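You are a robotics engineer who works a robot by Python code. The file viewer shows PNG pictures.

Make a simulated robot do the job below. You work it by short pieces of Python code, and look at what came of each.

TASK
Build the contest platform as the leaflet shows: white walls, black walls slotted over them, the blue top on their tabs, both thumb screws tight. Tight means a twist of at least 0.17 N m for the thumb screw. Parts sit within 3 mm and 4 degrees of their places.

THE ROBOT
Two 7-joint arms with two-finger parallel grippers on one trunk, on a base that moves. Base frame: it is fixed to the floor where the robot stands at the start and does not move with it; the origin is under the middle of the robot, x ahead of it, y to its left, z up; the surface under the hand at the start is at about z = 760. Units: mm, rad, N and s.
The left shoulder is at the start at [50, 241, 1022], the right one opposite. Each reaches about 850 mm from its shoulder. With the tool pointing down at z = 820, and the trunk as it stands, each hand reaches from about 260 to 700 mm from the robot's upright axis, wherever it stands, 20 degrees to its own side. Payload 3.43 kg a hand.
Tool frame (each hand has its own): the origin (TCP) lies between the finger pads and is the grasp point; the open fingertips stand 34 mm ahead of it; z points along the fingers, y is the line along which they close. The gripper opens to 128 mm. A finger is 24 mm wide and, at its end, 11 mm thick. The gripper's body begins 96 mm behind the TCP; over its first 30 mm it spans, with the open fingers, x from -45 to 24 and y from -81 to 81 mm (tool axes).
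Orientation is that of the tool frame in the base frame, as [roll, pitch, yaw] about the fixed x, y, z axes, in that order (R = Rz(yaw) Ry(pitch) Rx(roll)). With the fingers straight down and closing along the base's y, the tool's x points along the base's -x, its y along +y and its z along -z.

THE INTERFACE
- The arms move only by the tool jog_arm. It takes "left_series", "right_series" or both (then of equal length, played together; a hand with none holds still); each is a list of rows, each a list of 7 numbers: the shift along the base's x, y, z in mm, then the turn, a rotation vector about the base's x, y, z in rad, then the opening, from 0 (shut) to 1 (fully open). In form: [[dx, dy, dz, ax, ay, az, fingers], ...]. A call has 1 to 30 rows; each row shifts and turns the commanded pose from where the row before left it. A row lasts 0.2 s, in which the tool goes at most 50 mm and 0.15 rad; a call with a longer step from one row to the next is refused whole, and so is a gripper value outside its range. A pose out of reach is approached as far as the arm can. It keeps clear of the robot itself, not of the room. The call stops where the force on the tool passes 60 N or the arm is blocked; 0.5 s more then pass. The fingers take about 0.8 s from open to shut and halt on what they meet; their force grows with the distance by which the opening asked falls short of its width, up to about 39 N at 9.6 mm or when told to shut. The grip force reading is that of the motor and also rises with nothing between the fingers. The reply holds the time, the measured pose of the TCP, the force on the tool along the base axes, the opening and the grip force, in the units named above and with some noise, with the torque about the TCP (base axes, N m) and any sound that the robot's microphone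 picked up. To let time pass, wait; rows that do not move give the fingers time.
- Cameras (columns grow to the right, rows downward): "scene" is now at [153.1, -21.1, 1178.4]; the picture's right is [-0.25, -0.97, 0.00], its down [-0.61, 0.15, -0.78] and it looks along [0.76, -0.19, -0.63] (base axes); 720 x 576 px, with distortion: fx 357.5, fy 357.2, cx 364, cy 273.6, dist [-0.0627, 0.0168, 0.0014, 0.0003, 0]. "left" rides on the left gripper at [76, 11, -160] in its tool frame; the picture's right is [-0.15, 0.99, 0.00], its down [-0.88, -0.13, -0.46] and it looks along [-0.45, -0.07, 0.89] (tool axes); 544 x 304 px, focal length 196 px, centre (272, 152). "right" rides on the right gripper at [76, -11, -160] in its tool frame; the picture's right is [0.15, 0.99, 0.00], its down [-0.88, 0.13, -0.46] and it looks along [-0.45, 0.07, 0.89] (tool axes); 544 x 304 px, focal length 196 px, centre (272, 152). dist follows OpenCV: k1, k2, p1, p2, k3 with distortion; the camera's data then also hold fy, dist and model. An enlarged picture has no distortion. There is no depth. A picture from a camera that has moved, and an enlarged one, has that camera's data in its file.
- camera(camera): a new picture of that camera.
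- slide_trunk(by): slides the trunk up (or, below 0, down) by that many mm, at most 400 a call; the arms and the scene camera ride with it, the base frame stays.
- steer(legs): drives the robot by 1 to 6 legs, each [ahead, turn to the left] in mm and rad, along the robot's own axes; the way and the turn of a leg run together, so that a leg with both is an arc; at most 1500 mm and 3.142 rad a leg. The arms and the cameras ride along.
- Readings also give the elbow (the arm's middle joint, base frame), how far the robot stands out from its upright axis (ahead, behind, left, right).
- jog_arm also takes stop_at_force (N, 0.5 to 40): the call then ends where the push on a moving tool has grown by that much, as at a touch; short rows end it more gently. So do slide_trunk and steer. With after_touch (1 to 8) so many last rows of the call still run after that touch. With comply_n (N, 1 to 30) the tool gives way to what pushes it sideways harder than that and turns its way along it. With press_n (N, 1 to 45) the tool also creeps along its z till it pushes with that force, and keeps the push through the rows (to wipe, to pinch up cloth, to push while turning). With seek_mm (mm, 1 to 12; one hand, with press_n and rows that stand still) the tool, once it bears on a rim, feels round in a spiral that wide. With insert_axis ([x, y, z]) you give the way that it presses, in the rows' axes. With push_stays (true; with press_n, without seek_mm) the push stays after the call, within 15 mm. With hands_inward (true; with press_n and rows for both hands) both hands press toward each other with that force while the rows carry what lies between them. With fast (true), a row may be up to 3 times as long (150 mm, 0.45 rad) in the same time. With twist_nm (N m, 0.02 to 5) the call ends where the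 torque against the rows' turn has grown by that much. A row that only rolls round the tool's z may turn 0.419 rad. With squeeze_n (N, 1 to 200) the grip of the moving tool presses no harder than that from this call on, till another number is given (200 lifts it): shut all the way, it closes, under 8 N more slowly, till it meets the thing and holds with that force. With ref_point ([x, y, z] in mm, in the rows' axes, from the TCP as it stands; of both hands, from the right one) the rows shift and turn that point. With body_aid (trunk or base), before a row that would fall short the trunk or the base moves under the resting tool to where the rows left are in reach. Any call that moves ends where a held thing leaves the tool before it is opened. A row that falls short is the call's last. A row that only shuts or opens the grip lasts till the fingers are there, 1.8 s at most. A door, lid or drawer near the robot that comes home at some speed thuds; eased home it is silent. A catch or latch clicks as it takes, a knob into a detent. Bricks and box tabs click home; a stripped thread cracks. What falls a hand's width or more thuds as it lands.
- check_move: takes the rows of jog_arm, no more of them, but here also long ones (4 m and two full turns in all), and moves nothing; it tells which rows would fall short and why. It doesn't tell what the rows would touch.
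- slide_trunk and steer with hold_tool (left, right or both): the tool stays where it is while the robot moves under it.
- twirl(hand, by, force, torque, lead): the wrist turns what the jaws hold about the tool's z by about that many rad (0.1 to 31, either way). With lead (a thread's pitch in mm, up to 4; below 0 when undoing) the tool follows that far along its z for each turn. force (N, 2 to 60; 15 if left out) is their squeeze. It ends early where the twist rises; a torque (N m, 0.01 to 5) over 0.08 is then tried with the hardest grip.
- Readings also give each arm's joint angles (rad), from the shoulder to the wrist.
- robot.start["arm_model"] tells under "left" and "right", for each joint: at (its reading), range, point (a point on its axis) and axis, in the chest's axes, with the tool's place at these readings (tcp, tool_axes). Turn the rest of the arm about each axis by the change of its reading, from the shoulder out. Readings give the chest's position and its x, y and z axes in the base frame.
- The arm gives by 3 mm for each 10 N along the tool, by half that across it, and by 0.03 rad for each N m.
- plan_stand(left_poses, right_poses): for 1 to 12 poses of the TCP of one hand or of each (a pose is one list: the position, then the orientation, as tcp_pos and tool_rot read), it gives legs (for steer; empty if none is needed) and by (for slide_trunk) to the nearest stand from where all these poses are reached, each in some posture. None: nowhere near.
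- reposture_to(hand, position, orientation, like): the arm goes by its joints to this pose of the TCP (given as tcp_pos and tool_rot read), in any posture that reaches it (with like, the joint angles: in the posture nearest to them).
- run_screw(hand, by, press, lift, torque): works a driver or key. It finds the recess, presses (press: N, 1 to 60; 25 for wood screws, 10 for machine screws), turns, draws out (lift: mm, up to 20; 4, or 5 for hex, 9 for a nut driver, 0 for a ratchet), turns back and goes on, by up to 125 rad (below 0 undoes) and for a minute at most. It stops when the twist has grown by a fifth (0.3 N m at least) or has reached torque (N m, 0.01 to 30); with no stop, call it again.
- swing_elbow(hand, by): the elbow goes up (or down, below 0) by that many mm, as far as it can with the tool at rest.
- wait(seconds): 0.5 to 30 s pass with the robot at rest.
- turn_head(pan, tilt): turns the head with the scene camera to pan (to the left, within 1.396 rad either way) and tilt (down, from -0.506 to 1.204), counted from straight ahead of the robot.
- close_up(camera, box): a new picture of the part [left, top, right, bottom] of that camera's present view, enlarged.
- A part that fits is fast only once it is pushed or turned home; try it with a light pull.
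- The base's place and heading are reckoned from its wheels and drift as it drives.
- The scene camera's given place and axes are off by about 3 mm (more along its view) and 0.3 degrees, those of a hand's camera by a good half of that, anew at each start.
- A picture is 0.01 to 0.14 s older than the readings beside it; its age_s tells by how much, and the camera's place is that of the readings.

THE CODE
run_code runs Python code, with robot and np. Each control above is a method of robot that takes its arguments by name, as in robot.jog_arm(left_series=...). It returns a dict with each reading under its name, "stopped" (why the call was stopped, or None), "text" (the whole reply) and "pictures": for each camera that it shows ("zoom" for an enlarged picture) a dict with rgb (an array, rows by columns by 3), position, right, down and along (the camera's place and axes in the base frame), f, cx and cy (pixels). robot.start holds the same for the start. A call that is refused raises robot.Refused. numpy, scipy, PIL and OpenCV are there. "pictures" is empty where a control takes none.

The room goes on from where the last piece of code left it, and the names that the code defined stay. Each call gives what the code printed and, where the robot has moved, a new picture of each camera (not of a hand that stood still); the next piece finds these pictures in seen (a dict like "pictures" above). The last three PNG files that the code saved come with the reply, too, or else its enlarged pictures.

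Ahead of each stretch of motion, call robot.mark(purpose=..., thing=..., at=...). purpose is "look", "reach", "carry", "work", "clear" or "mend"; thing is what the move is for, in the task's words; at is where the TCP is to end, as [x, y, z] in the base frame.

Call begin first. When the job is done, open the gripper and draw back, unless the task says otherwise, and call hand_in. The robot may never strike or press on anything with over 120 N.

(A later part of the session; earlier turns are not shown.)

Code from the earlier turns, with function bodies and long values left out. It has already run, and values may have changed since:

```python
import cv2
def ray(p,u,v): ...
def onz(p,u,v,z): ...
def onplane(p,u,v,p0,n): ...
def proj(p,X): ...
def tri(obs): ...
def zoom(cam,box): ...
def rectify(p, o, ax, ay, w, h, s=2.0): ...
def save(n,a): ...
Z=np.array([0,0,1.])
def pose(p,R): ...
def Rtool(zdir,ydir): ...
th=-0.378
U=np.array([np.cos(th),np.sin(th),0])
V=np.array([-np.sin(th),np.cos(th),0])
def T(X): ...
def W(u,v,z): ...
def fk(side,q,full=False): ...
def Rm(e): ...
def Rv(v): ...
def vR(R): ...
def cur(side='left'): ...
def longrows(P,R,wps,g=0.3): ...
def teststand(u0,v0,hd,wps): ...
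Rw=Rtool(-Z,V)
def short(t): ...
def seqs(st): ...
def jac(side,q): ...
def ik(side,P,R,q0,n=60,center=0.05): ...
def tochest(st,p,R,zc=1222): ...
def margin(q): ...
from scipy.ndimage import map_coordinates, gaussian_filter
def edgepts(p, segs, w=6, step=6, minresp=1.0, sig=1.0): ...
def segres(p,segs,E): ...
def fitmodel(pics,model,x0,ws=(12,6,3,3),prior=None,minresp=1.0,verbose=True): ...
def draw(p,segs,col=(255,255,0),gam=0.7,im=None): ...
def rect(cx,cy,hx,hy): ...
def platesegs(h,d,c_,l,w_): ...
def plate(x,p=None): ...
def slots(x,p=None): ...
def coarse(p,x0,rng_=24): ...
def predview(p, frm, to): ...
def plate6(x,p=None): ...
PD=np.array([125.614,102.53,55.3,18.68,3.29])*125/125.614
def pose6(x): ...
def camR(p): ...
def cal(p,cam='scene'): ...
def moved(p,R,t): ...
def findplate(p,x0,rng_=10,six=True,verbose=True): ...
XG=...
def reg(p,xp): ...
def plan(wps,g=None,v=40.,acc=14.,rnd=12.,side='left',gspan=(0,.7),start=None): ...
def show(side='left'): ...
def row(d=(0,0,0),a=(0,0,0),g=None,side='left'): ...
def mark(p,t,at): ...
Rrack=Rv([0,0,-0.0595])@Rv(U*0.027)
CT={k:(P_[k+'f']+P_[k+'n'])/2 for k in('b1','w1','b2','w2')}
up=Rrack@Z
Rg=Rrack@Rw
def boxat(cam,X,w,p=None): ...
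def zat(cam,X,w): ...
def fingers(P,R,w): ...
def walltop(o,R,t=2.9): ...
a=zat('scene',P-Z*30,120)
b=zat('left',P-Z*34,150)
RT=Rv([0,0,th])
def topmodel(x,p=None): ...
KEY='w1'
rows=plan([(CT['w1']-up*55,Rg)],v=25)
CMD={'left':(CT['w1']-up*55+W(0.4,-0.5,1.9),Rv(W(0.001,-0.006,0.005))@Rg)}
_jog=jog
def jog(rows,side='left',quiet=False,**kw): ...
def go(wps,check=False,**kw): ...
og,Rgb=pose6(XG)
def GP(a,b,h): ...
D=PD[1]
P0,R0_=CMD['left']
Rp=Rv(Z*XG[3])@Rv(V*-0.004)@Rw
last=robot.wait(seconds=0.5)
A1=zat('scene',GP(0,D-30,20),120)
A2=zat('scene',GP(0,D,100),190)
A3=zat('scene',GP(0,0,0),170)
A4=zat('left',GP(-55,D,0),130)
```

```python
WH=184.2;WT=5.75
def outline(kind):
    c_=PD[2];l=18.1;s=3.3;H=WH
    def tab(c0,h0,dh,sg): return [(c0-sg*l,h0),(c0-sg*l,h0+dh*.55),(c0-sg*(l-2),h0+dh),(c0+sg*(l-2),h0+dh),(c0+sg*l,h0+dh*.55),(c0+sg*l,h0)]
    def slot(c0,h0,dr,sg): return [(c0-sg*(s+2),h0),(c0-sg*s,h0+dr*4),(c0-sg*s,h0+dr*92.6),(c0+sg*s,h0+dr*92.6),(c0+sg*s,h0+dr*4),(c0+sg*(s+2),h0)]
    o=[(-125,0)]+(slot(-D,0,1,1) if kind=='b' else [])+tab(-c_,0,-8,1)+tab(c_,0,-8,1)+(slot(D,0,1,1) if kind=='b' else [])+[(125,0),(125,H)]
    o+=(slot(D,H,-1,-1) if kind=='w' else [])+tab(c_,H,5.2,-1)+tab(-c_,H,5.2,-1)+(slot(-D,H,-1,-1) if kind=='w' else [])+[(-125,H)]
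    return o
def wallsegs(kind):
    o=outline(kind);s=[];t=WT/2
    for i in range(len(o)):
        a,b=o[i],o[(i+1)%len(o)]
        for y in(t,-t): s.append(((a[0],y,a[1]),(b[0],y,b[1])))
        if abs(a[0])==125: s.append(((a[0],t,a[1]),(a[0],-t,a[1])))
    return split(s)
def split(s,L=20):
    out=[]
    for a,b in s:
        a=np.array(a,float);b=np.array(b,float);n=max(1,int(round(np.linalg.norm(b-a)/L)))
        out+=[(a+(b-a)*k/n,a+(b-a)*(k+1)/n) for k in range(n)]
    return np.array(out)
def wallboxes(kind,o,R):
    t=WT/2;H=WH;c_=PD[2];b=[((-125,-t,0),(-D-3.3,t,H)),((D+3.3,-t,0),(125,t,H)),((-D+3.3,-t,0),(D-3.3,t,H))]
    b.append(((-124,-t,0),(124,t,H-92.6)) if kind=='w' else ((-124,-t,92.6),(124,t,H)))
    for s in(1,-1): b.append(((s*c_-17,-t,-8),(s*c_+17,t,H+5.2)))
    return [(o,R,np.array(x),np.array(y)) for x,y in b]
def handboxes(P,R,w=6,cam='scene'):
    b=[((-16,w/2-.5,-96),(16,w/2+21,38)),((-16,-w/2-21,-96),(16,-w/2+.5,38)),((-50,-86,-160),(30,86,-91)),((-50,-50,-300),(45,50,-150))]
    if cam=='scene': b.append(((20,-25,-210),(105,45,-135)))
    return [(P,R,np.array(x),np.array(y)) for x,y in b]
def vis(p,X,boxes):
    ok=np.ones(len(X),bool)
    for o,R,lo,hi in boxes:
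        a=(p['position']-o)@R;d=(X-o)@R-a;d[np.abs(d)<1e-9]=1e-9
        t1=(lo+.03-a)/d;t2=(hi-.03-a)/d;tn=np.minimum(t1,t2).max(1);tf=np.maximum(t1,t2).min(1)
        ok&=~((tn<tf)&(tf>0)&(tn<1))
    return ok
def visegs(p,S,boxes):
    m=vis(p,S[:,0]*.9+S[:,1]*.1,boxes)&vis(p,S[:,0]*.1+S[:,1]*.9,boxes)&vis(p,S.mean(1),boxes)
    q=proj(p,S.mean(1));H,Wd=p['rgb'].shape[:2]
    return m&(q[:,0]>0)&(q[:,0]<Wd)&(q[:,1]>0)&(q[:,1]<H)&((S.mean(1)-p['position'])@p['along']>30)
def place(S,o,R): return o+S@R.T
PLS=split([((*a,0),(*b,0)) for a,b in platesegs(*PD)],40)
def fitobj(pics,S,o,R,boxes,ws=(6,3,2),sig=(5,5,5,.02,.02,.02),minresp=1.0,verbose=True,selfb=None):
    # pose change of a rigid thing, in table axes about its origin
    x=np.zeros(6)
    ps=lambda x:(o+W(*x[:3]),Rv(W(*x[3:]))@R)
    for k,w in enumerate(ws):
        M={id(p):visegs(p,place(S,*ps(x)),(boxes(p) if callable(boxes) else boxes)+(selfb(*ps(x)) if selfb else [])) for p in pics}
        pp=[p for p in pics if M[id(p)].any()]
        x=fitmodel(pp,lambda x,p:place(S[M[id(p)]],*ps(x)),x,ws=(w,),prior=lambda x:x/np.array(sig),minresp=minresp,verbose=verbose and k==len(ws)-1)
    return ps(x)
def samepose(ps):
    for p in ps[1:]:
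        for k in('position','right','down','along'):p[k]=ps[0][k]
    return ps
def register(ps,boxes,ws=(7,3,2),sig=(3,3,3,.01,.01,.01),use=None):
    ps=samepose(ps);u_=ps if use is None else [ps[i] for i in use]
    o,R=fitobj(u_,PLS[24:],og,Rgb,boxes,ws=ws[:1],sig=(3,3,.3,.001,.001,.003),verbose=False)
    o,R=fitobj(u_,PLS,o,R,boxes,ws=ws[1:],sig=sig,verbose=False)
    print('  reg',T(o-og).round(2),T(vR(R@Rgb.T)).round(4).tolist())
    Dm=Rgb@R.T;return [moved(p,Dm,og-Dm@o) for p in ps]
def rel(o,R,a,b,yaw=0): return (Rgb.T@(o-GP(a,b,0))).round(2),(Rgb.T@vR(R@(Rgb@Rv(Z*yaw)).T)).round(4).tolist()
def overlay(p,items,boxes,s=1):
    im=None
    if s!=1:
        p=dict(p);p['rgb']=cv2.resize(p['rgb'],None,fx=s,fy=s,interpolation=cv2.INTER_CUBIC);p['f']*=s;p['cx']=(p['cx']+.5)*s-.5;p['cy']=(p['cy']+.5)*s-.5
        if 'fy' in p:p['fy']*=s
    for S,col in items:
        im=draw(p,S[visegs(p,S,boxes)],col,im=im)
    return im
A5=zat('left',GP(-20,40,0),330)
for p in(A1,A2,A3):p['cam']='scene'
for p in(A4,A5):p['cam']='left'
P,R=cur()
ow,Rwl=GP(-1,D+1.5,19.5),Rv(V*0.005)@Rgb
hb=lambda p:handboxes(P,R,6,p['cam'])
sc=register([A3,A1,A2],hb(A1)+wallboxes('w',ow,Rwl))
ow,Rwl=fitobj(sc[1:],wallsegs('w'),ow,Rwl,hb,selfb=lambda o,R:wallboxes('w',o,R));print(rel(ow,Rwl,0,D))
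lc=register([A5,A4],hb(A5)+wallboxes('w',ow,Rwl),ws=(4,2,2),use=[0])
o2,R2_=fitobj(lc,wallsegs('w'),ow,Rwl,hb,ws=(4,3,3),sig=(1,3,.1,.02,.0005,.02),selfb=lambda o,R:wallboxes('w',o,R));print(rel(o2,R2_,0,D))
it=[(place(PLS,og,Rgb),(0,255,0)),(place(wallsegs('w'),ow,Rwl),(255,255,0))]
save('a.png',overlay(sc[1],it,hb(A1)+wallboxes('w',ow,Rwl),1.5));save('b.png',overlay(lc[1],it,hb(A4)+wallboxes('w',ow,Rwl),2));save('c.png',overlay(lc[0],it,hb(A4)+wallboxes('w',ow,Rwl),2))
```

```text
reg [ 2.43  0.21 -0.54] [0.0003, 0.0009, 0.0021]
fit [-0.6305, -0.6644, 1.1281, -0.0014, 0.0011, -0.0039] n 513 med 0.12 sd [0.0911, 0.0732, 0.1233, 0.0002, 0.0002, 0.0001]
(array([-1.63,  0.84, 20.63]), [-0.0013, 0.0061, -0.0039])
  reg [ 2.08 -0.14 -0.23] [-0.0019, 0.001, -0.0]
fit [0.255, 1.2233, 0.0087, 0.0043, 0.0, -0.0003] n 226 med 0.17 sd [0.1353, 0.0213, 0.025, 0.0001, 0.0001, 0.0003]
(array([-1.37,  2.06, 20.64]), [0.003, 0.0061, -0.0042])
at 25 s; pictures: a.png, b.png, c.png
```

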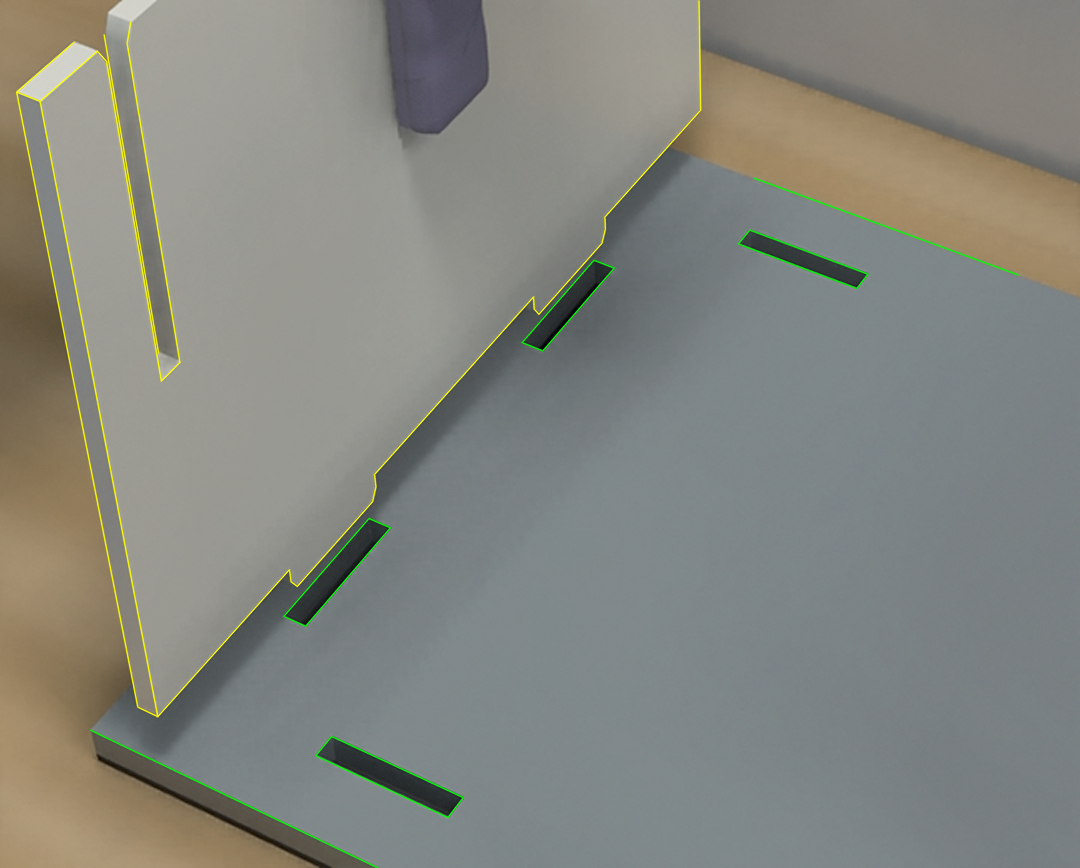

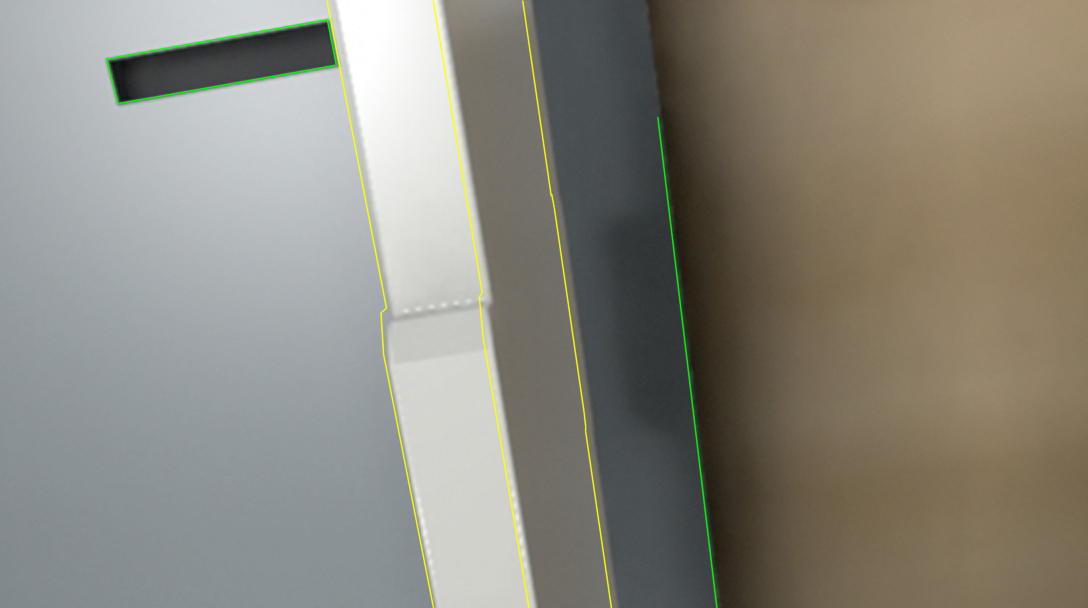

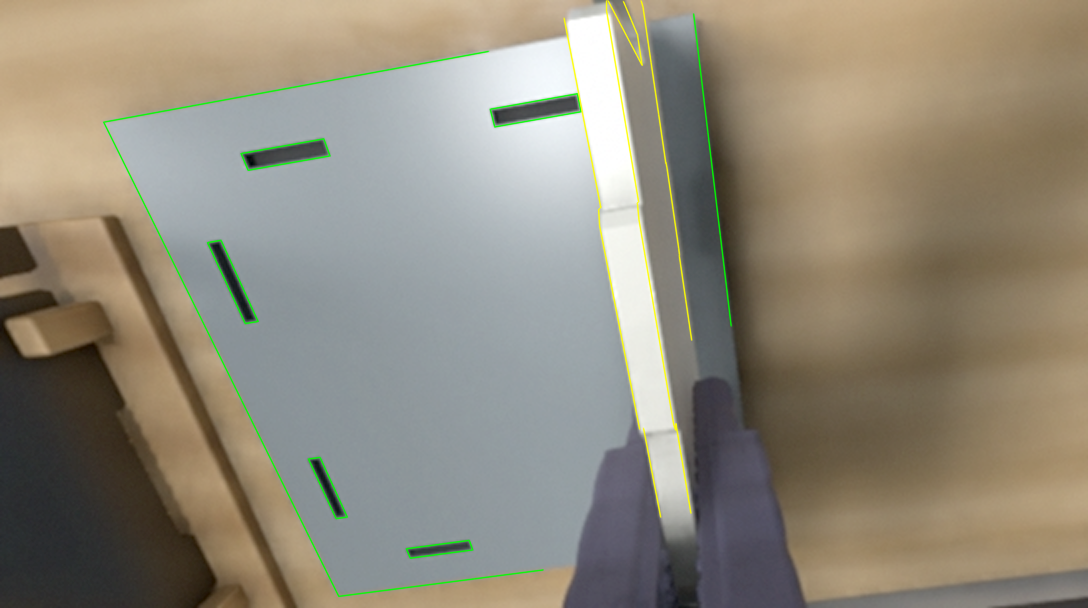

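```python
WDIM=dict(hl=125.,H=184.2,t=5.75,l=18.1,s=3.3,sd=92.6,tb=8.,tt=5.2)
def outline(kind,d=None):
    d=d or WDIM;c_=PD[2];l=d['l'];s=d['s'];H=d['H'];hl=d['hl']
    def tab(c0,h0,dh,sg): return [(c0-sg*l,h0),(c0-sg*l,h0+dh*.55),(c0-sg*(l-2),h0+dh),(c0+sg*(l-2),h0+dh),(c0+sg*l,h0+dh*.55),(c0+sg*l,h0)]
    def slot(c0,h0,dr,sg): return [(c0-sg*(s+2),h0),(c0-sg*s,h0+dr*4),(c0-sg*s,h0+dr*d['sd']),(c0+sg*s,h0+dr*d['sd']),(c0+sg*s,h0+dr*4),(c0+sg*(s+2),h0)]
    o=[(-hl,0)]+(slot(-D,0,1,1) if kind=='b' else [])+tab(-c_,0,-d['tb'],1)+tab(c_,0,-d['tb'],1)+(slot(D,0,1,1) if kind=='b' else [])+[(hl,0),(hl,H)]
    o+=(slot(D,H,-1,-1) if kind=='w' else [])+tab(c_,H,d['tt'],-1)+tab(-c_,H,d['tt'],-1)+(slot(-D,H,-1,-1) if kind=='w' else [])+[(-hl,H)]
    return o
def wallsegs(kind,d=None):
    d=d or WDIM;o=outline(kind,d);s=[];t=d['t']/2;o0=outline(kind,WD0)
    for i in range(len(o)):
        j=(i+1)%len(o);a,b=np.array(o[i]),np.array(o[j]);n=max(1,int(round(np.linalg.norm(np.subtract(o0[i],o0[j]))/20)))
        for y in(t,-t):
            for k in range(n):
                a1=a+(b-a)*k/n;b1=a+(b-a)*(k+1)/n;s.append(((a1[0],y,a1[1]),(b1[0],y,b1[1])))
        if abs(a[0])>120: s.append(((a[0],t,a[1]),(a[0],-t,a[1])))
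    return np.array(s)
WD0=dict(WDIM)
def wallboxes(kind,o,R):
    d=WDIM;t=d['t']/2;H=d['H'];c_=PD[2];hl=d['hl'];s=d['s'];b=[((-hl,-t,0),(-D-s,t,H)),((D+s,-t,0),(hl,t,H)),((-D+s,-t,0),(D-s,t,H))]
    b.append(((-124,-t,0),(124,t,H-d['sd'])) if kind=='w' else ((-124,-t,d['sd']),(124,t,H)))
    for s in(1,-1): b.append(((s*c_-17,-t,-d['tb']),(s*c_+17,t,H+d['tt'])))
    return [(o,R,np.array(x),np.array(y)) for x,y in b]
pics=sc[1:]+lc
M={id(p):visegs(p,place(wallsegs('w'),ow,Rwl),hb(p)+wallboxes('w',ow,Rwl)) for p in pics}
ks=list(WDIM)
def mdl(x,p): return place(wallsegs('w',dict(zip(ks,x[6:])))[M[id(p)]],ow+W(*x[:3]),Rv(W(*x[3:6]))@Rwl)
x=fitmodel(pics,mdl,np.r_[1,.8,-1.2,0,0,0,[WDIM[k] for k in ks]],ws=(4,3,2))
print(rel(ow+W(*x[:3]),Rv(W(*x[3:6]))@Rwl,0,D),dict(zip(ks,x[6:].round(2).tolist())))
for p in pics:
    E=edgepts(p,mdl(x,p),2);print(np.median(np.abs(segres(p,mdl(x,p),E))))
for i in range(3):
    q=zat('scene',GP(0,0,0),170);print(q['position'],q['along']*1000);register([q],hb(A1)+wallboxes('w',ow,Rwl))
```

```text
fit [1.0635, 0.9628, -1.4232, 0.0042, -0.0042, -0.0023, 124.8637, 185.5369, 5.9424, 17.923, 3.2527, 93.3711, 8.0621, 5.7007] n 740 med 0.16 sd [0.0261, 0.0129, 0.0322, 0.0001, 0.0002, 0.0001, 0.0178, 0.0438, 0.0086, 0.0502, 0.0136, 0.1267, 0.0479, 0.0521]
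(array([-0.57,  1.8 , 19.2 ]), [0.0029, 0.0019, -0.0062]) {'hl': 124.86, 'H': 185.54, 't': 5.94, 'l': 17.92, 's': 3.25, 'sd': 93.37, 'tb': 8.06, 'tt': 5.7}
0.15700607340135198
0.1336545152633306
0.25180739983813094
0.14943091403879638
[ 305.7 -214.8 1374.9] [ 740.876  100.003 -664.155]
  reg [ 2.39  0.19 -0.52] [-0.0001, 0.0005, 0.0021]
[ 305.7 -214.8 1374.9] [ 740.876  100.003 -664.155]
  reg [ 2.39  0.19 -0.53] [-0.0001, 0.0005, 0.0021]
[ 305.7 -214.8 1374.9] [ 740.876  100.003 -664.155]
  reg [ 2.39  0.19 -0.52] [-0.0001, 0.0006, 0.0021]
at 25 s; pictures: 124_zoom.png, 126_zoom.png, 128_zoom.png
```

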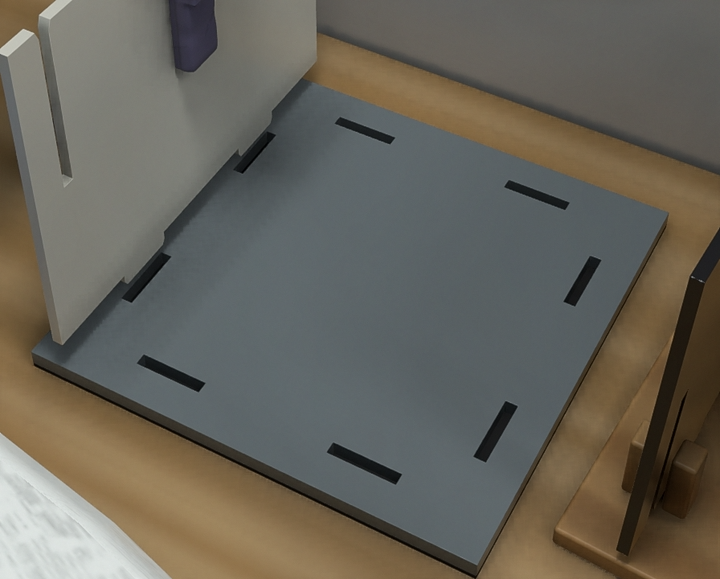

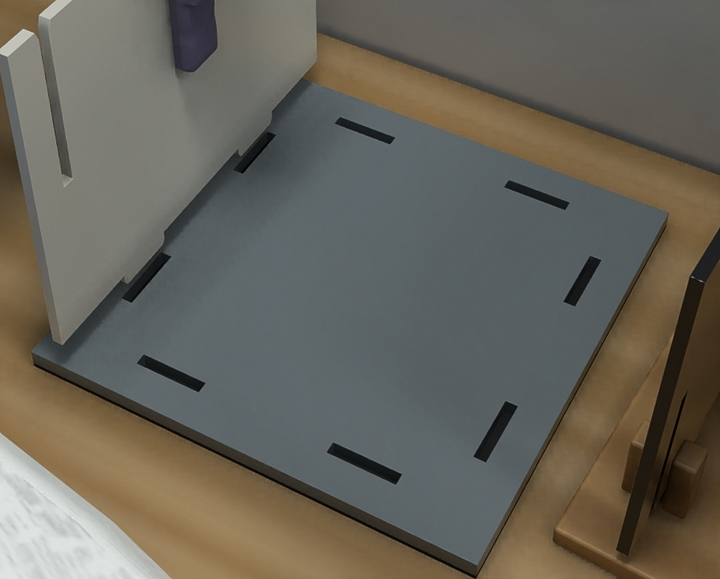

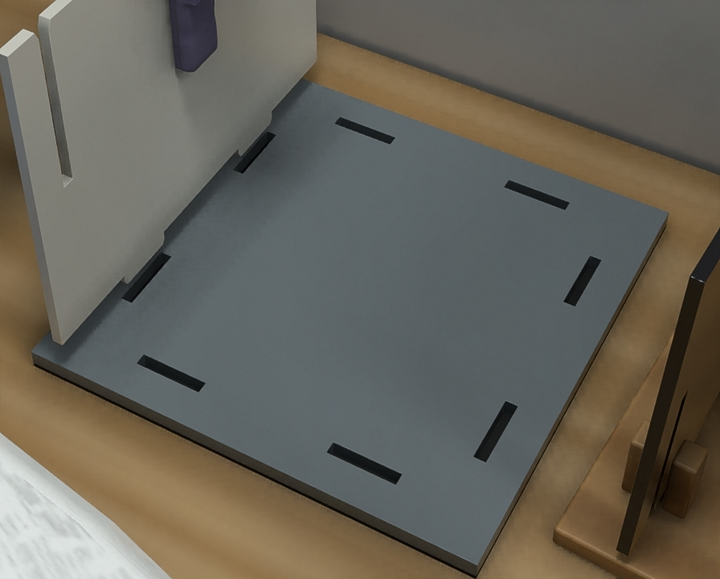

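```python
WDIM.update(hl=124.9,H=185.5,t=5.92,l=17.95,s=3.27,sd=93.3,tb=8.05,tt=5.7)
PLACED=[]
def hold(o,R):
    global HELD
    P,Rt=cur();HELD=(Rt.T@(o-P),Rt.T@R)
def held():
    P,Rt=cur();return P+Rt@HELD[0],Rt@HELD[1]
def zz(cam,X,w,full):
    p=cal(zoom(cam,boxat(cam,X,w,full)),cam);p['cam']=cam;return p
def placedboxes(): return [b for k,o,R in PLACED for b in wallboxes(k,o,R)]
def measure(kind,a,b,yaw=0,extra=[]):
    global sc,lc,ow,Rwl
    ow,Rwl=held();P,R=cur()
    fs=robot.camera(camera='scene')['pictures']['scene'];fl=robot.camera(camera='left')['pictures']['left']
    hb=lambda p:handboxes(P,R,6,p['cam'])+placedboxes()+extra
    s_=[zz('scene',GP(0,0,0),170,fs),zz('scene',ow,120,fs),zz('scene',ow+Z*100,200,fs)]
    l_=[zz('left',GP(0,0,0),330,fl),zz('left',ow+R[:,0]*55,130,fl)]
    sc=register(s_,hb(s_[0])+wallboxes(kind,ow,Rwl),ws=(9,3,2));lc=register(l_,hb(l_[0])+wallboxes(kind,ow,Rwl),ws=(4,2,2))
    sb=lambda o,R:wallboxes(kind,o,R)
    ow,Rwl=fitobj(sc[1:],wallsegs(kind),ow,Rwl,hb,ws=(5,3,2),selfb=sb,verbose=False);print('scene',rel(ow,Rwl,a,b,yaw))
    ow,Rwl=fitobj(sc[1:]+lc,wallsegs(kind),ow,Rwl,hb,ws=(4,3,2),selfb=sb);print('joint',rel(ow,Rwl,a,b,yaw))
    print('vs predicted',T(ow-held()[0]).round(2))
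    hold(ow,Rwl)
    it=[(place(PLS,og,Rgb),(0,255,0)),(place(wallsegs(kind),ow,Rwl),(255,255,0))]
    save('a.png',np.hstack([sc[1]['rgb'],overlay(sc[2],it,hb(sc[0])+sb(ow,Rwl))]))
def correct(o,R,ot,Rt_,n=3):
    # rows that take the held thing from (o,R) to (ot,Rt_)
    P,_=cur();Dm=Rt_@R.T;d=ot+Dm@(P-o)-P
    return [row(d/n,vR(Dm)/n) for i in range(n)]
ow,Rwl=ow+W(*x[:3]),Rv(W(*x[3:6]))@Rwl;hold(ow,Rwl)
jog(correct(ow,Rwl,GP(0,D,11),Rgb))
measure('w',0,D)
```

```text
t 25.4 T [829.8 265.9 916.6] rot [-0.0056, -0.003, 0.0064] F [ 0.2 -0.1 -3.5] M [0.01 0.04 0.01] w 5.7 39.0 q [1.775, 1.311, -2.066, 1.33, 1.702, -1.29, 0.351] elb [ 549.  346. 1229.] chest [171.6, -178.2, 1221.3] ["left joints allow a turn about the tool's z of: [3.316, -2.618]"]
   meas-cmd [-0.9  0.9 -2.2] [-0.0027, 0.0029, -0.0014]
  reg [ 2.69  0.14 -0.87] [-0.0003, 0.0002, 0.0019]
  reg [-0.6  0.3  1.4] [0.0053, 0.0014, -0.0012]
scene (array([-0.32, -1.23, 13.47]), [-0.0052, -0.0002, 0.0025])
fit [0.0974, 0.0853, -0.1439, -0.0002, 0.0001, -0.0] n 572 med 0.17 sd [0.0239, 0.0115, 0.0217, 0.0001, 0.0001, 0.0001]
joint (array([-0.22, -1.14, 13.33]), [-0.0053, -0.0001, 0.0025])
vs predicted [ 0.13 -0.53  1.03]
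at 25 s; pictures: scene, left, a.png
```

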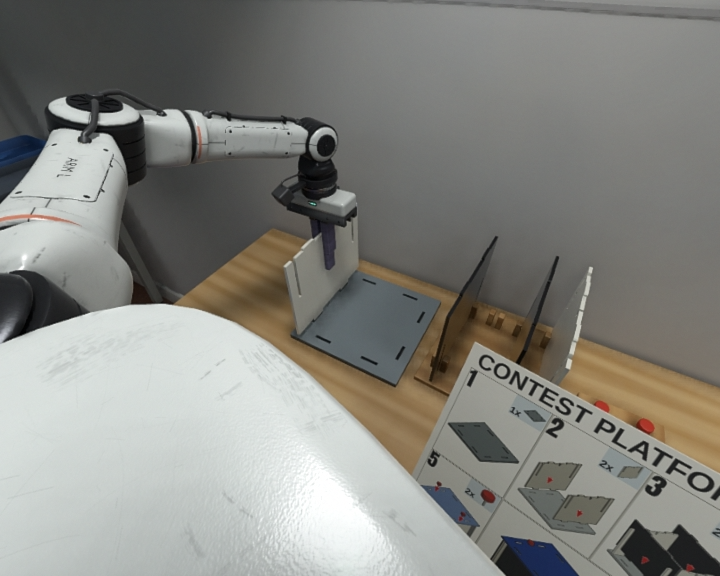

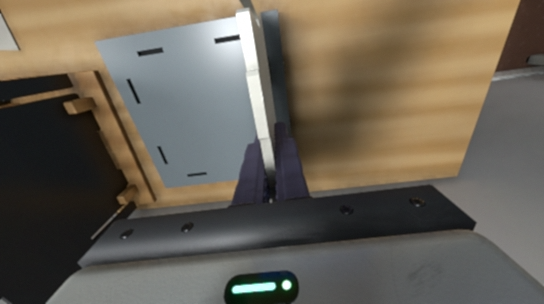

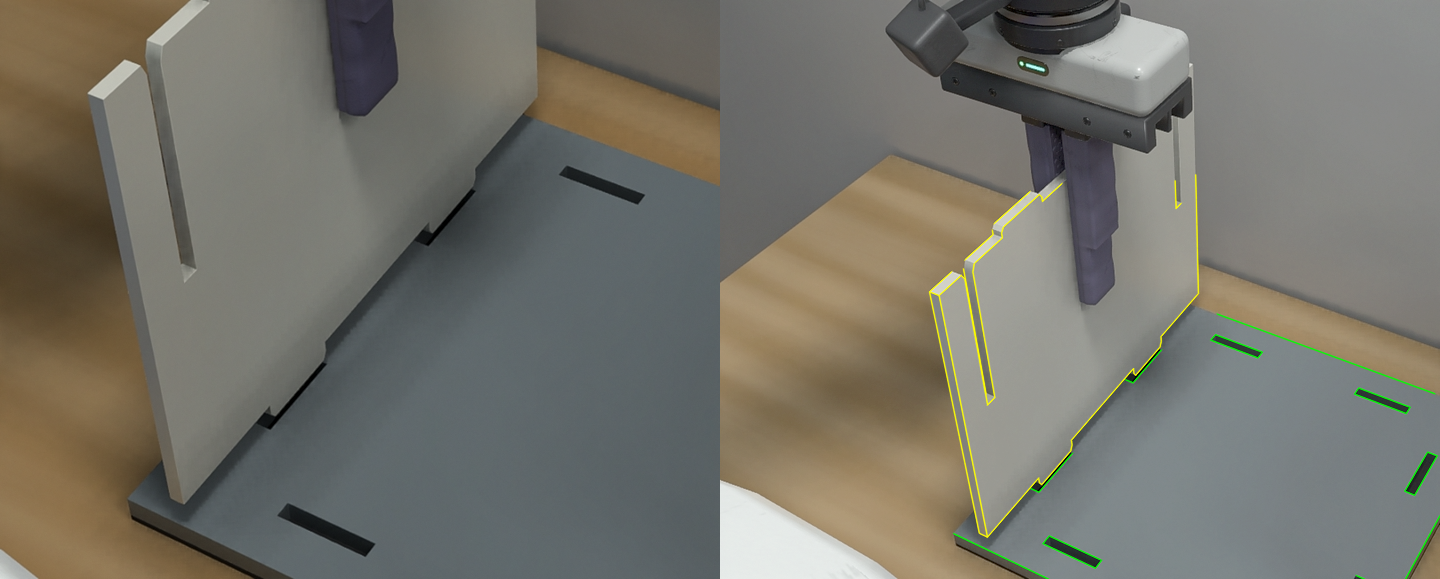

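```python
mark('work','white wall',GP(0,D,130))
jog([row(W(0,0.45,-2),W(0.001,0,-0.0005))]*2)
jog([row()]*5,press_n=10,seek_mm=3)
measure('w',0,D)
```

```text
t 26.1 T [829.3 267.  913.2] rot [-0.0056, -0.003, 0.0044] F [-0.1  0.6 -4.2] M [ 0.01  0.02 -0.02] w 5.7 39.1 q [1.765, 1.309, -2.066, 1.325, 1.703, -1.278, 0.347] elb [ 549.  344. 1232.] chest [171.6, -178.1, 1221.3] ["left joints allow a turn about the tool's z of: [3.316, -2.618]"]
   meas-cmd [-1.4  1.1 -1.6] [-0.0047, 0.0029, -0.0024]
t 43.4 T [826.1 265.4 902. ] rot [-0.0046, -0.004, 0.0074] F [-4.  -0.8  4.8] M [-0.17  0.02 -1.01] w 6.3 39.1 q [1.672, 1.319, -1.977, 1.333, 1.674, -1.271, 0.358] elb [ 545.  345. 1225.] chest [169.7, -179.1, 1221.5] ["left joints allow a turn about the tool's z of: [3.316, -2.618]", 'the left tool went since the first touch: [-3.4, 1.3, 0.0]']
   meas-cmd [0. 0. 0.] [0.0, 0.0, 0.0]
  reg [-3.59 -0.49 -0.52] [0.0004, 0.0011, -0.0166]
  reg [-3.03 -0.01  1.75] [0.0143, 0.0005, -0.0178]
scene (array([ 0.24,  0.23, -0.31]), [-0.0048, -0.0019, 0.0027])
fit [-0.0544, -0.0605, 0.0971, 0.0001, -0.0001, -0.0] n 561 med 0.22 sd [0.0299, 0.0148, 0.0268, 0.0001, 0.0002, 0.0002]
joint (array([ 0.18,  0.16, -0.21]), [-0.0047, -0.002, 0.0027])
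vs predicted [4.04 1.71 1.06]
at 43 s; pictures: scene, left, a.png
```

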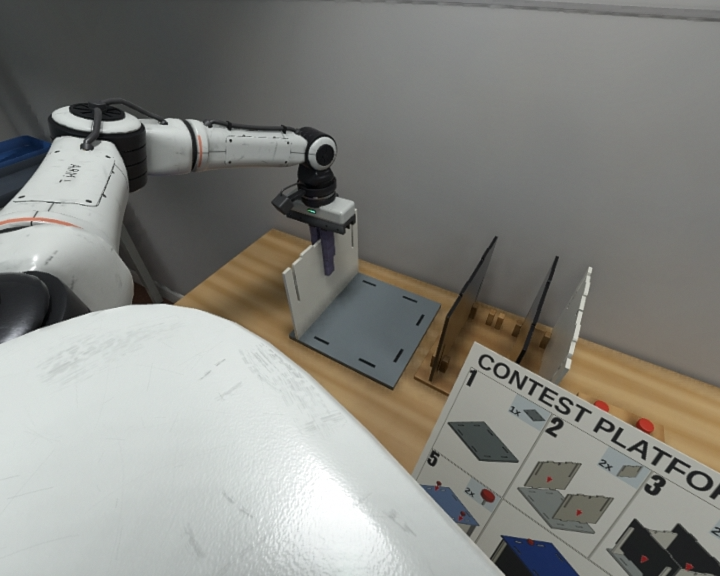

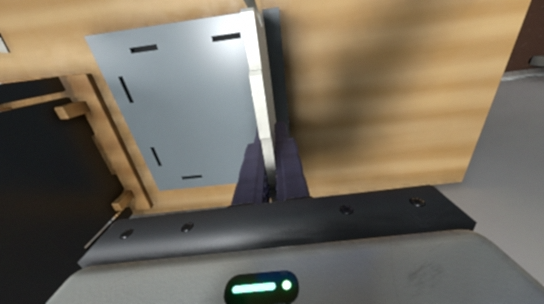

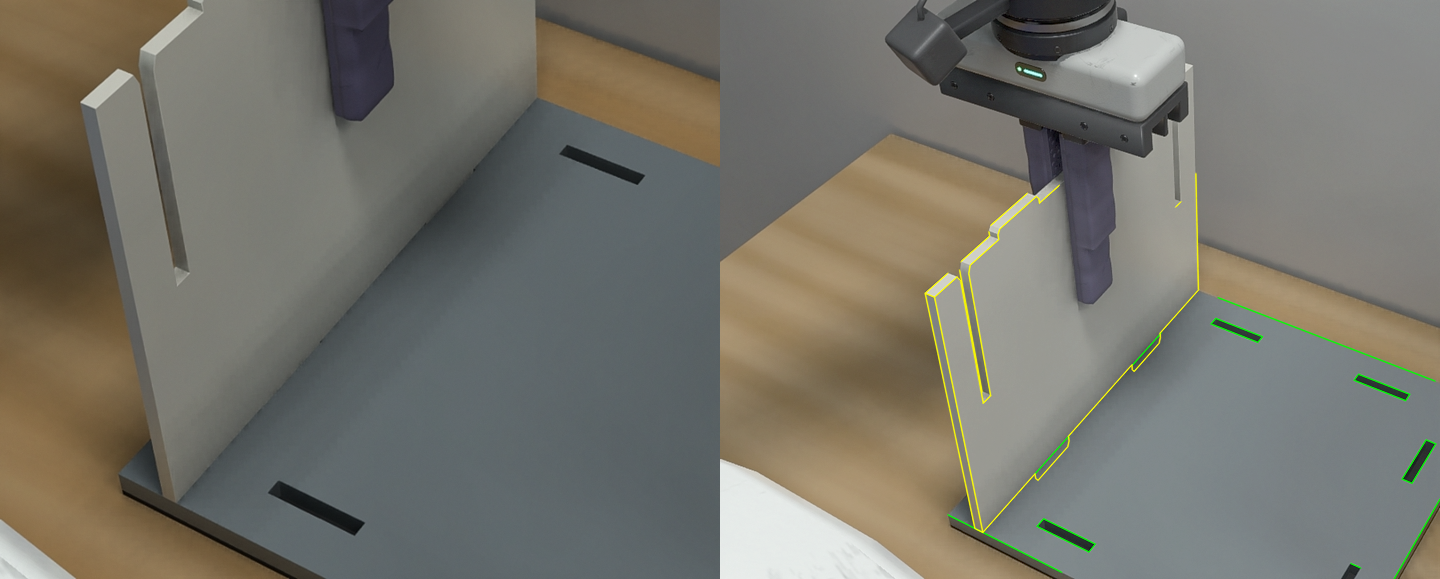

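```python
def rebase(du=0,dv=0,dyaw=0):
    # re-measure the base plate in the present reckoning and carry the placed walls along
    global og,Rgb,PLACED
    P,R=cur();fs=robot.camera(camera='scene')['pictures']['scene'];p=zz('scene',GP(0,0,0),175,fs)
    bx=handboxes(P,R)+placedboxes();o,Rn=og+W(du,dv,0),Rv(Z*dyaw)@Rgb
    o,Rn=fitobj([p],PLS[24:],o,Rn,bx,ws=(8,),sig=(3,3,.3,.001,.001,.01),verbose=False)
    o,Rn=fitobj([p],PLS,o,Rn,bx,ws=(3,2),sig=(3,3,3,1e-5,1e-5,.01))
    Dm=Rn@Rgb.T;PLACED=[(k,o+Dm@(a-og),Dm@b) for k,a,b in PLACED];og,Rgb=o,Rn
    print('base',T(og).round(2),vR(Rgb@RT.T).round(4).tolist())
RK={k:(CT[k]-up*185.5,Rrack@RT) for k in CT}
def rackwall(k):
    P,R=cur();fs=robot.camera(camera='scene')['pictures']['scene'];o,Rn=RK[k];p=zz('scene',o+Z*170,150,fs)
    S=wallsegs(k[0]);S=S[(S[:,:,2].min(1)>175)]
    RK[k]=fitobj([p],S,o,Rn,handboxes(P,R,30),ws=(6,3,2),sig=(3,3,.1,1e-4,1e-4,.01),selfb=lambda o,R:wallboxes(k[0],o,R))
    print(k,T(RK[k][0]+RK[k][1][:,2]*185.5).round(2),T(vR(RK[k][1]@RT.T)).round(4).tolist())
    return RK[k][0]+RK[k][1][:,2]*185.5,RK[k][1]@RT.T@Rw
PLACED=[('w',GP(0,D,0),Rgb)]
rebase(-3.6,-0.5,-0.0166)
top,Rg=rackwall('w2')
P,R=cur()
mark('clear','white wall',P+Z*110)
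jog([row(g=0.1),row(g=0.22),row(g=0.22)])
CMD['left']=cur()
mark('reach','white wall',top-up*55)
go([(P+Z*125,Rw),(top+up*65+V*40,Rg),(top+up*52,Rg)],check=True,rnd=8)
rackwall('w2')
fs=robot.camera(camera='scene')['pictures']['scene']
p=zz('scene',GP(0,D,100),190,fs);o,Rn=fitobj([p],wallsegs('w'),PLACED[0][1],PLACED[0][2],[],ws=(12,6,3,2),selfb=lambda o,R:wallboxes('w',o,R));print(rel(o,Rn,0,D))
save('a.png',overlay(p,[(place(wallsegs('w'),o,Rn),(255,255,0))],wallboxes('w',o,Rn)))
```

```text
fit [0.229, 0.1213, -0.4187, -0.0, 0.0, 0.0001] n 302 med 0.04 sd [0.0448, 0.0204, 0.0637, 0.0, 0.0, 0.0001]
base [827.05 164.   772.47] [0.0004, 0.0006, -0.0151]
fit [2.6594, 1.0278, 0.0028, -0.0, 0.0, 0.0027] n 108 med 0.05 sd [0.0684, 0.0121, 0.0249, 0.0, 0.0, 0.0001]
w2 [ 854.79 -201.79  965.93] [0.027, -0.0008, -0.0568]
t 45.7 T [826.8 266.6 903.6] rot [-0.0066, -0.005, -0.0126] F [ 0.1  0.3 -0.3] M [-0.03  0.01  0.05] w 12.9 0.2 q [1.669, 1.321, -1.972, 1.333, 1.676, -1.271, 0.339] elb [ 549.  349. 1225.] chest [170.0, -178.9, 1221.9] ["left hand out of reach, approached as far as the arm can: row 1 (row 1: the arm can't take that pose from this posture; short by 0.0 mm and 0.052 rad)", "left joints allow a turn about the tool's z of: [3.316, -2.618]"]
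   meas-cmd [0.7 1.1 1.6] [-0.002, -0.001, -0.02]
t 50.1 T [ 857.5 -204.1 1014.3] rot [0.0257, 0.0024, -0.0506] F [ 0.3 -0.1 -0.3] M [ 0.03  0.   -0.01] w 27.9 0.1 q [1.682, 0.099, -1.773, 0.627, 1.773, -1.569, 0.822] elb [ 650.    5. 1253.] chest [170.0, -178.9, 1221.9] ["left joints allow a turn about the tool's z of: [3.84, -2.094]"]
   meas-cmd [ 2.8 -1.  -3.6] [-0.0012, 0.0031, 0.0062]
fit [0.0436, -0.2559, 0.0011, -0.0, -0.0, -0.0006] n 87 med 0.09 sd [0.0699, 0.0148, 0.025, 0.0, 0.0, 0.0002]
w2 [ 854.83 -202.04  965.93] [0.027, -0.0008, -0.0573]
fit [-1.2604, -0.9495, 1.9109, -0.0041, 0.0072, 0.0035] n 177 med 0.39 sd [0.4007, 0.2804, 0.4499, 0.0007, 0.0009, 0.0007]
(array([-1.25, -0.97,  1.91]), [-0.0042, 0.0072, 0.0035])
at 50 s; pictures: scene, left, a.png
```

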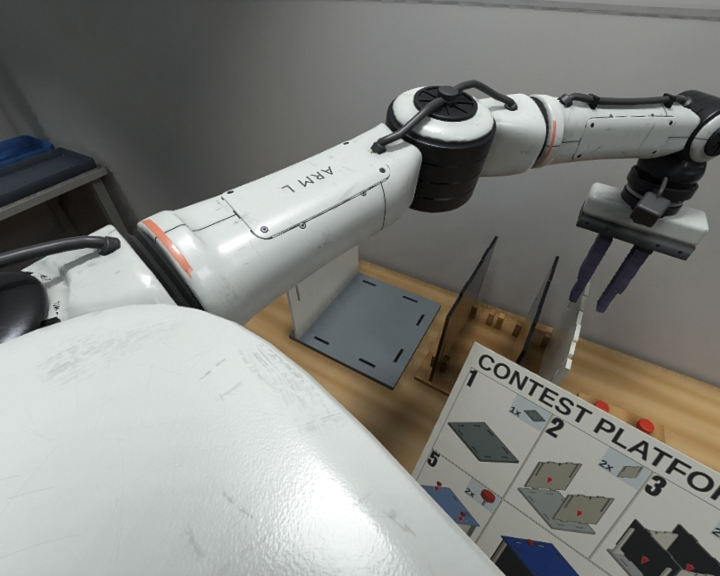

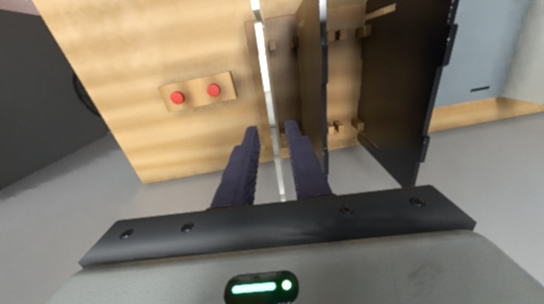

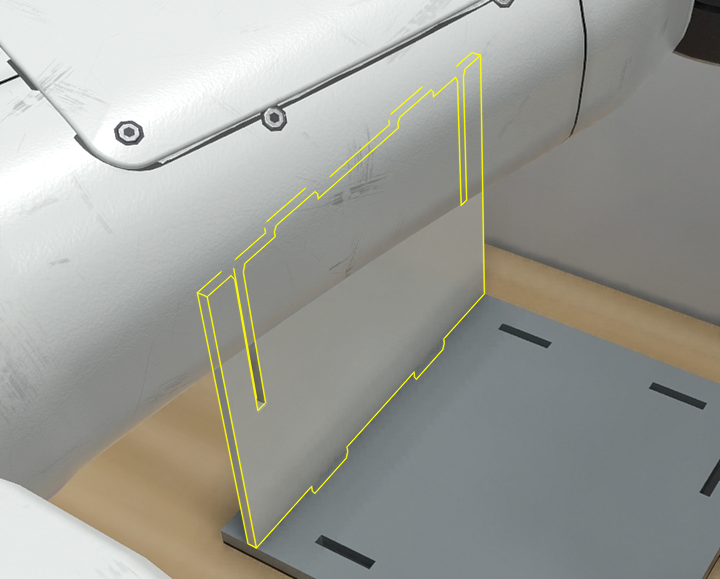

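```python
SCa=cal(zoom('left',[150,60,250,116]),'left');SCs=cal(zoom('scene',[570,375,690,471]))
go([(top-up*55+W(-1.5,1.6,2),Rv(W(0.001,-0.002,-0.004))@Rg)],v=25)
SCb=cal(zoom('left',[115,55,245,128]),'left')
jog([row(g=0.0)]*2)
save('a.png',np.hstack([SCa['rgb'],SCb['rgb']]))
```

```text
t 51.8 T [ 854.4 -198.7  908.3] rot [0.0314, -0.0059, -0.0575] F [-0.2 -0.2 -0.1] M [-0.01 -0.02  0.02] w 27.9 0.0 q [1.525, 0.106, -1.843, 0.642, 1.744, -1.389, 0.827] elb [ 651.   10. 1201.] chest [168.9, -178.7, 1220.4] ["left joints allow a turn about the tool's z of: [3.84, -2.094]"]
   meas-cmd [ 1.  -0.  -4.7] [0.0033, -0.0033, 0.0032]
t 52.8 T [ 854.2 -199.2  908.3] rot [0.0254, -0.0057, -0.0575] F [-0.2 -0.7  0. ] M [-0.13  0.02  0.  ] w 6.0 38.8 q [1.525, 0.11, -1.841, 0.646, 1.744, -1.386, 0.827] elb [ 650.    8. 1201.] chest [168.8, -178.7, 1220.4] ["left joints allow a turn about the tool's z of: [3.84, -2.094]"]
   meas-cmd [ 0.8 -0.5 -4.7] [-0.0027, -0.0029, 0.0032]
at 53 s; pictures: scene, left, a.png
```

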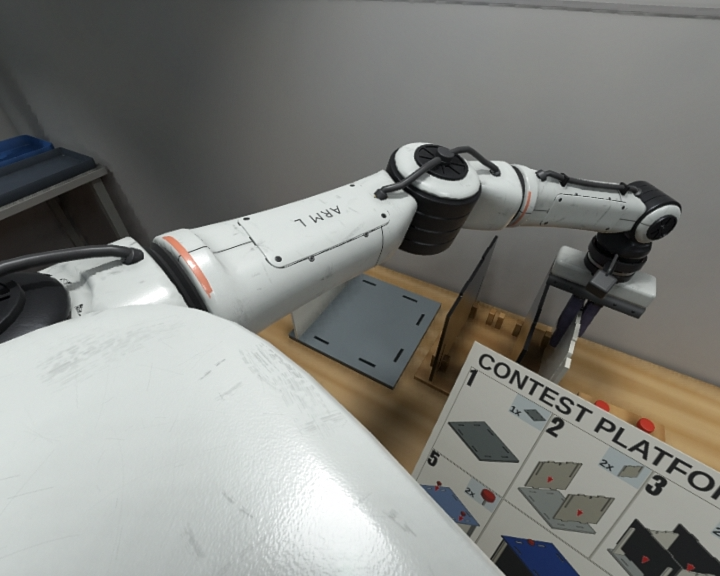

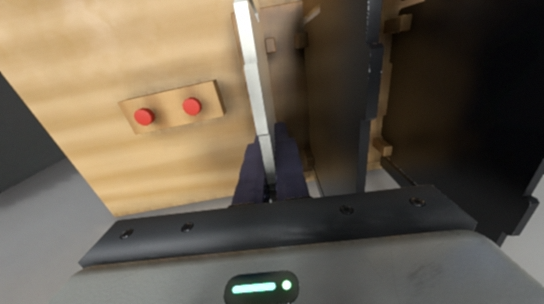

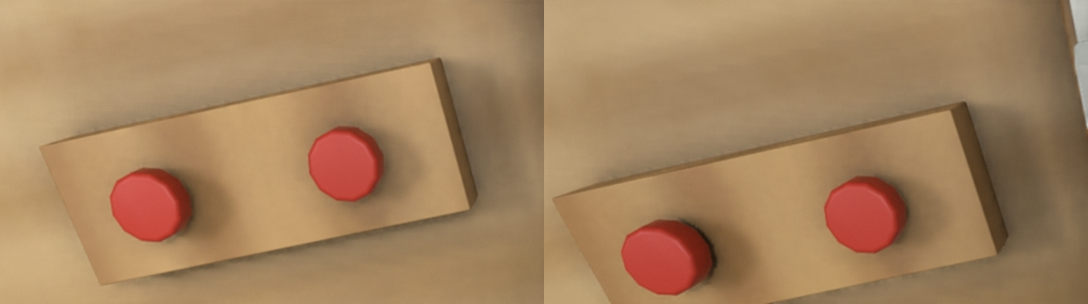

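```python
def grabbed(k):
    global HELD
    hold(*RK[k]);o,Rr=HELD;o=o.copy();o[1]=0
    R0=Rw.T@RT;a=vR(Rr@R0.T);HELD=(o,Rv([0,a[1],0])@R0)
def toolfor(o,R):
    Rt=R@HELD[1].T;return o-Rt@HELD[0],Rt
print(HELD);grabbed('w2');print(HELD)
P0,R0_=CMD['left']
Pt,Rp=toolfor(GP(0,-D,17),Rgb)
mark('carry','white wall',Pt-Z*17)
go([(P0+up*70,R0_),(P0+up*238,Rp),(W(840,35,1150),Rp),(Pt+Z*170,Rp),(Pt+Z*4.5,Rp)],check=True,v=35,acc=8,rnd=10)
jog([row()]*2,quiet=True)
measure('w',0,-D)
```

```text
(array([ -3.971,   1.794, 129.189]), array([[-1.   , -0.003, -0.002],
       [-0.003,  1.   ,  0.   ],
       [ 0.002,  0.   , -1.   ]]))
(array([ -0.132,   0.   , 127.818]), array([[-1.   ,  0.   , -0.005],
       [-0.   ,  1.   ,  0.   ],
       [ 0.005, -0.   , -1.   ]]))
t 58.3 T [825.9  62.2 917.7] rot [-0.0026, -0.006, -0.0096] F [ 0.3 -0.1 -3.4] M [-0.02 -0.01  0.02] w 6.0 38.4 q [1.634, 0.977, -1.888, 1.487, 1.628, -1.304, 0.846] elb [ 619.  270. 1233.] chest [170.8, -179.4, 1225.4] ["left joints allow a turn about the tool's z of: [3.84, -2.094]"]
   meas-cmd [ 1.1  0.2 -4.1] [-0.0027, -0.0016, 0.0055]
  reg [-0.23  2.63  0.44] [0.0004, 0.0009, -0.0001]
  reg [-0.8  -0.1   0.48] [0.0012, 0.0039, -0.002]
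scene (array([ 0.43, -2.06, 16.82]), [-0.0085, -0.001, 0.0068])
fit [0.4472, 0.2843, -1.2644, 0.0044, -0.0009, -0.0003] n 519 med 0.2 sd [0.0494, 0.0131, 0.0354, 0.0001, 0.0003, 0.0001]
joint (array([ 0.88, -1.77, 15.56]), [-0.0041, -0.0019, 0.0065])
vs predicted [ 0.07 -2.17 -1.67]
at 59 s; pictures: scene, left, a.png
```

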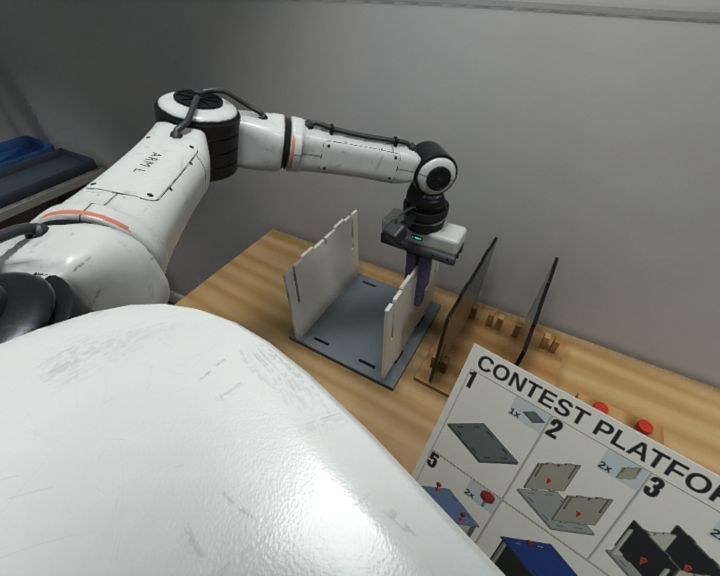

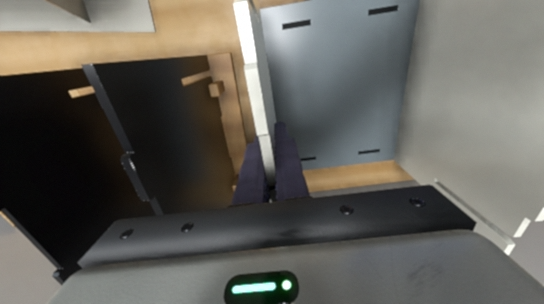

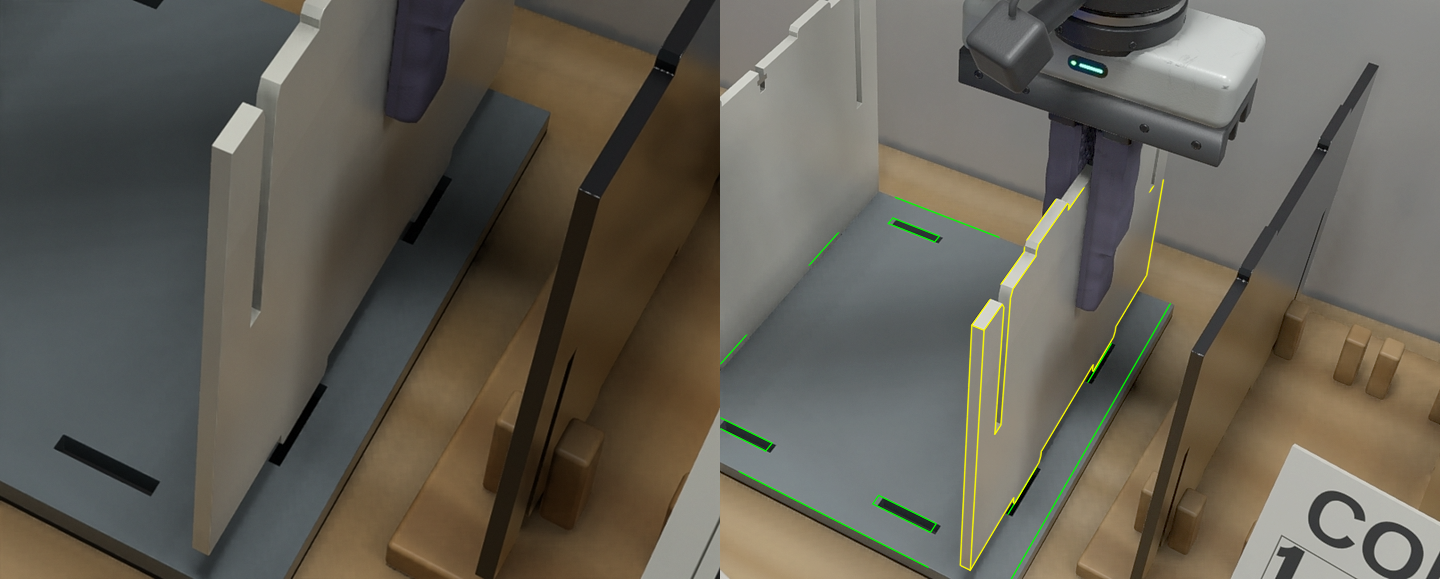

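```python
def freePLS():
    S=place(PLS,og,Rgb);m=np.ones(len(S),bool)
    for k,o,R in PLACED:
        m&=~((np.abs((S.mean(1)-o)@R[:,1])<6)&(np.arange(len(S))>=24))
    return PLS[m]
def coarseobj(p,S,o,R,boxes,rg=5,dirs=None):
    Sw=place(S,o,R);Sw=Sw[visegs(p,Sw,boxes)]
    X=np.vstack([Sw[:,0]*(1-t)+Sw[:,1]*t for t in(.2,.4,.6,.8)]);a=proj(p,Sw[:,0]);b=proj(p,Sw[:,1]);t=b-a;L=np.linalg.norm(t,axis=1);n=np.tile(np.stack([-t[:,1],t[:,0]],1)/L[:,None],(4,1));L=np.tile(np.sqrt(L),4)
    g=gaussian_filter(np.sqrt(p['rgb'].astype(float)),(1,1,0));best=(-1,None)
    d1,d2=dirs or (U,V)
    for du in np.arange(-rg,rg+.01,.4):
        for dv in np.arange(-rg,rg+.01,.4):
            q=proj(p,X+d1*du+d2*dv);q1=q+n;q2=q-n
            s=np.linalg.norm([map_coordinates(g[...,k],[q1[:,1],q1[:,0]],order=1,mode='nearest')-map_coordinates(g[...,k],[q2[:,1],q2[:,0]],order=1,mode='nearest') for k in range(3)],axis=0)
            s=(np.minimum(s,2.5)*L).sum()
            if s>best[0]:best=(s,o+d1*du+d2*dv)
    return best[1]
def register(ps,boxes,ws=None,sig=(3,3,3,.01,.01,.01),use=None):
    ps=samepose(ps);S=freePLS()
    o=coarseobj(ps[0],S,og,Rgb,boxes)
    o,R=fitobj(ps[:1],S,o,Rgb,boxes,ws=(3,2),sig=sig,verbose=False)
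    o,R=fitobj(ps,S,o,R,boxes,ws=(2,2),sig=sig,verbose=True)
    print('  reg',T(o-og).round(2),T(vR(R@Rgb.T)).round(4).tolist())
    Dm=Rgb@R.T;return [moved(p,Dm,og-Dm@o) for p in ps]
grabbed('w2') if False else None
HELD=(np.array([-0.13,0,128.5]),Rv([0,0.005,0])@(Rw.T@RT))
measure('w',0,-D)
```

```text
fit [-0.0716, -0.0773, 0.0456, 0.0008, 0.0003, 0.0001] n 537 med 0.09 sd [0.1102, 0.036, 0.1536, 0.0004, 0.0004, 0.0001]
  reg [-0.01 -0.17  0.07] [0.0007, 0.0, 0.0]
fit [-0.0019, 0.1625, -0.076, -0.0, -0.0006, 0.0002] n 78 med 0.18 sd [0.0487, 0.0462, 0.1785, 0.002, 0.0016, 0.0006]
  reg [-0.86 -0.11  0.05] [0.0001, -0.0002, -0.0019]
scene (array([ 0.27,  0.9 , 16.48]), [-0.0041, -0.0014, 0.0064])
fit [0.1028, 0.0415, -0.0881, 0.0002, -0.0001, -0.0002] n 661 med 0.21 sd [0.046, 0.0112, 0.0327, 0.0001, 0.0003, 0.0001]
joint (array([ 0.37,  0.94, 16.39]), [-0.0039, -0.0015, 0.0062])
vs predicted [-0.4   0.56 -0.15]
at 59 s; pictures: a.png
```

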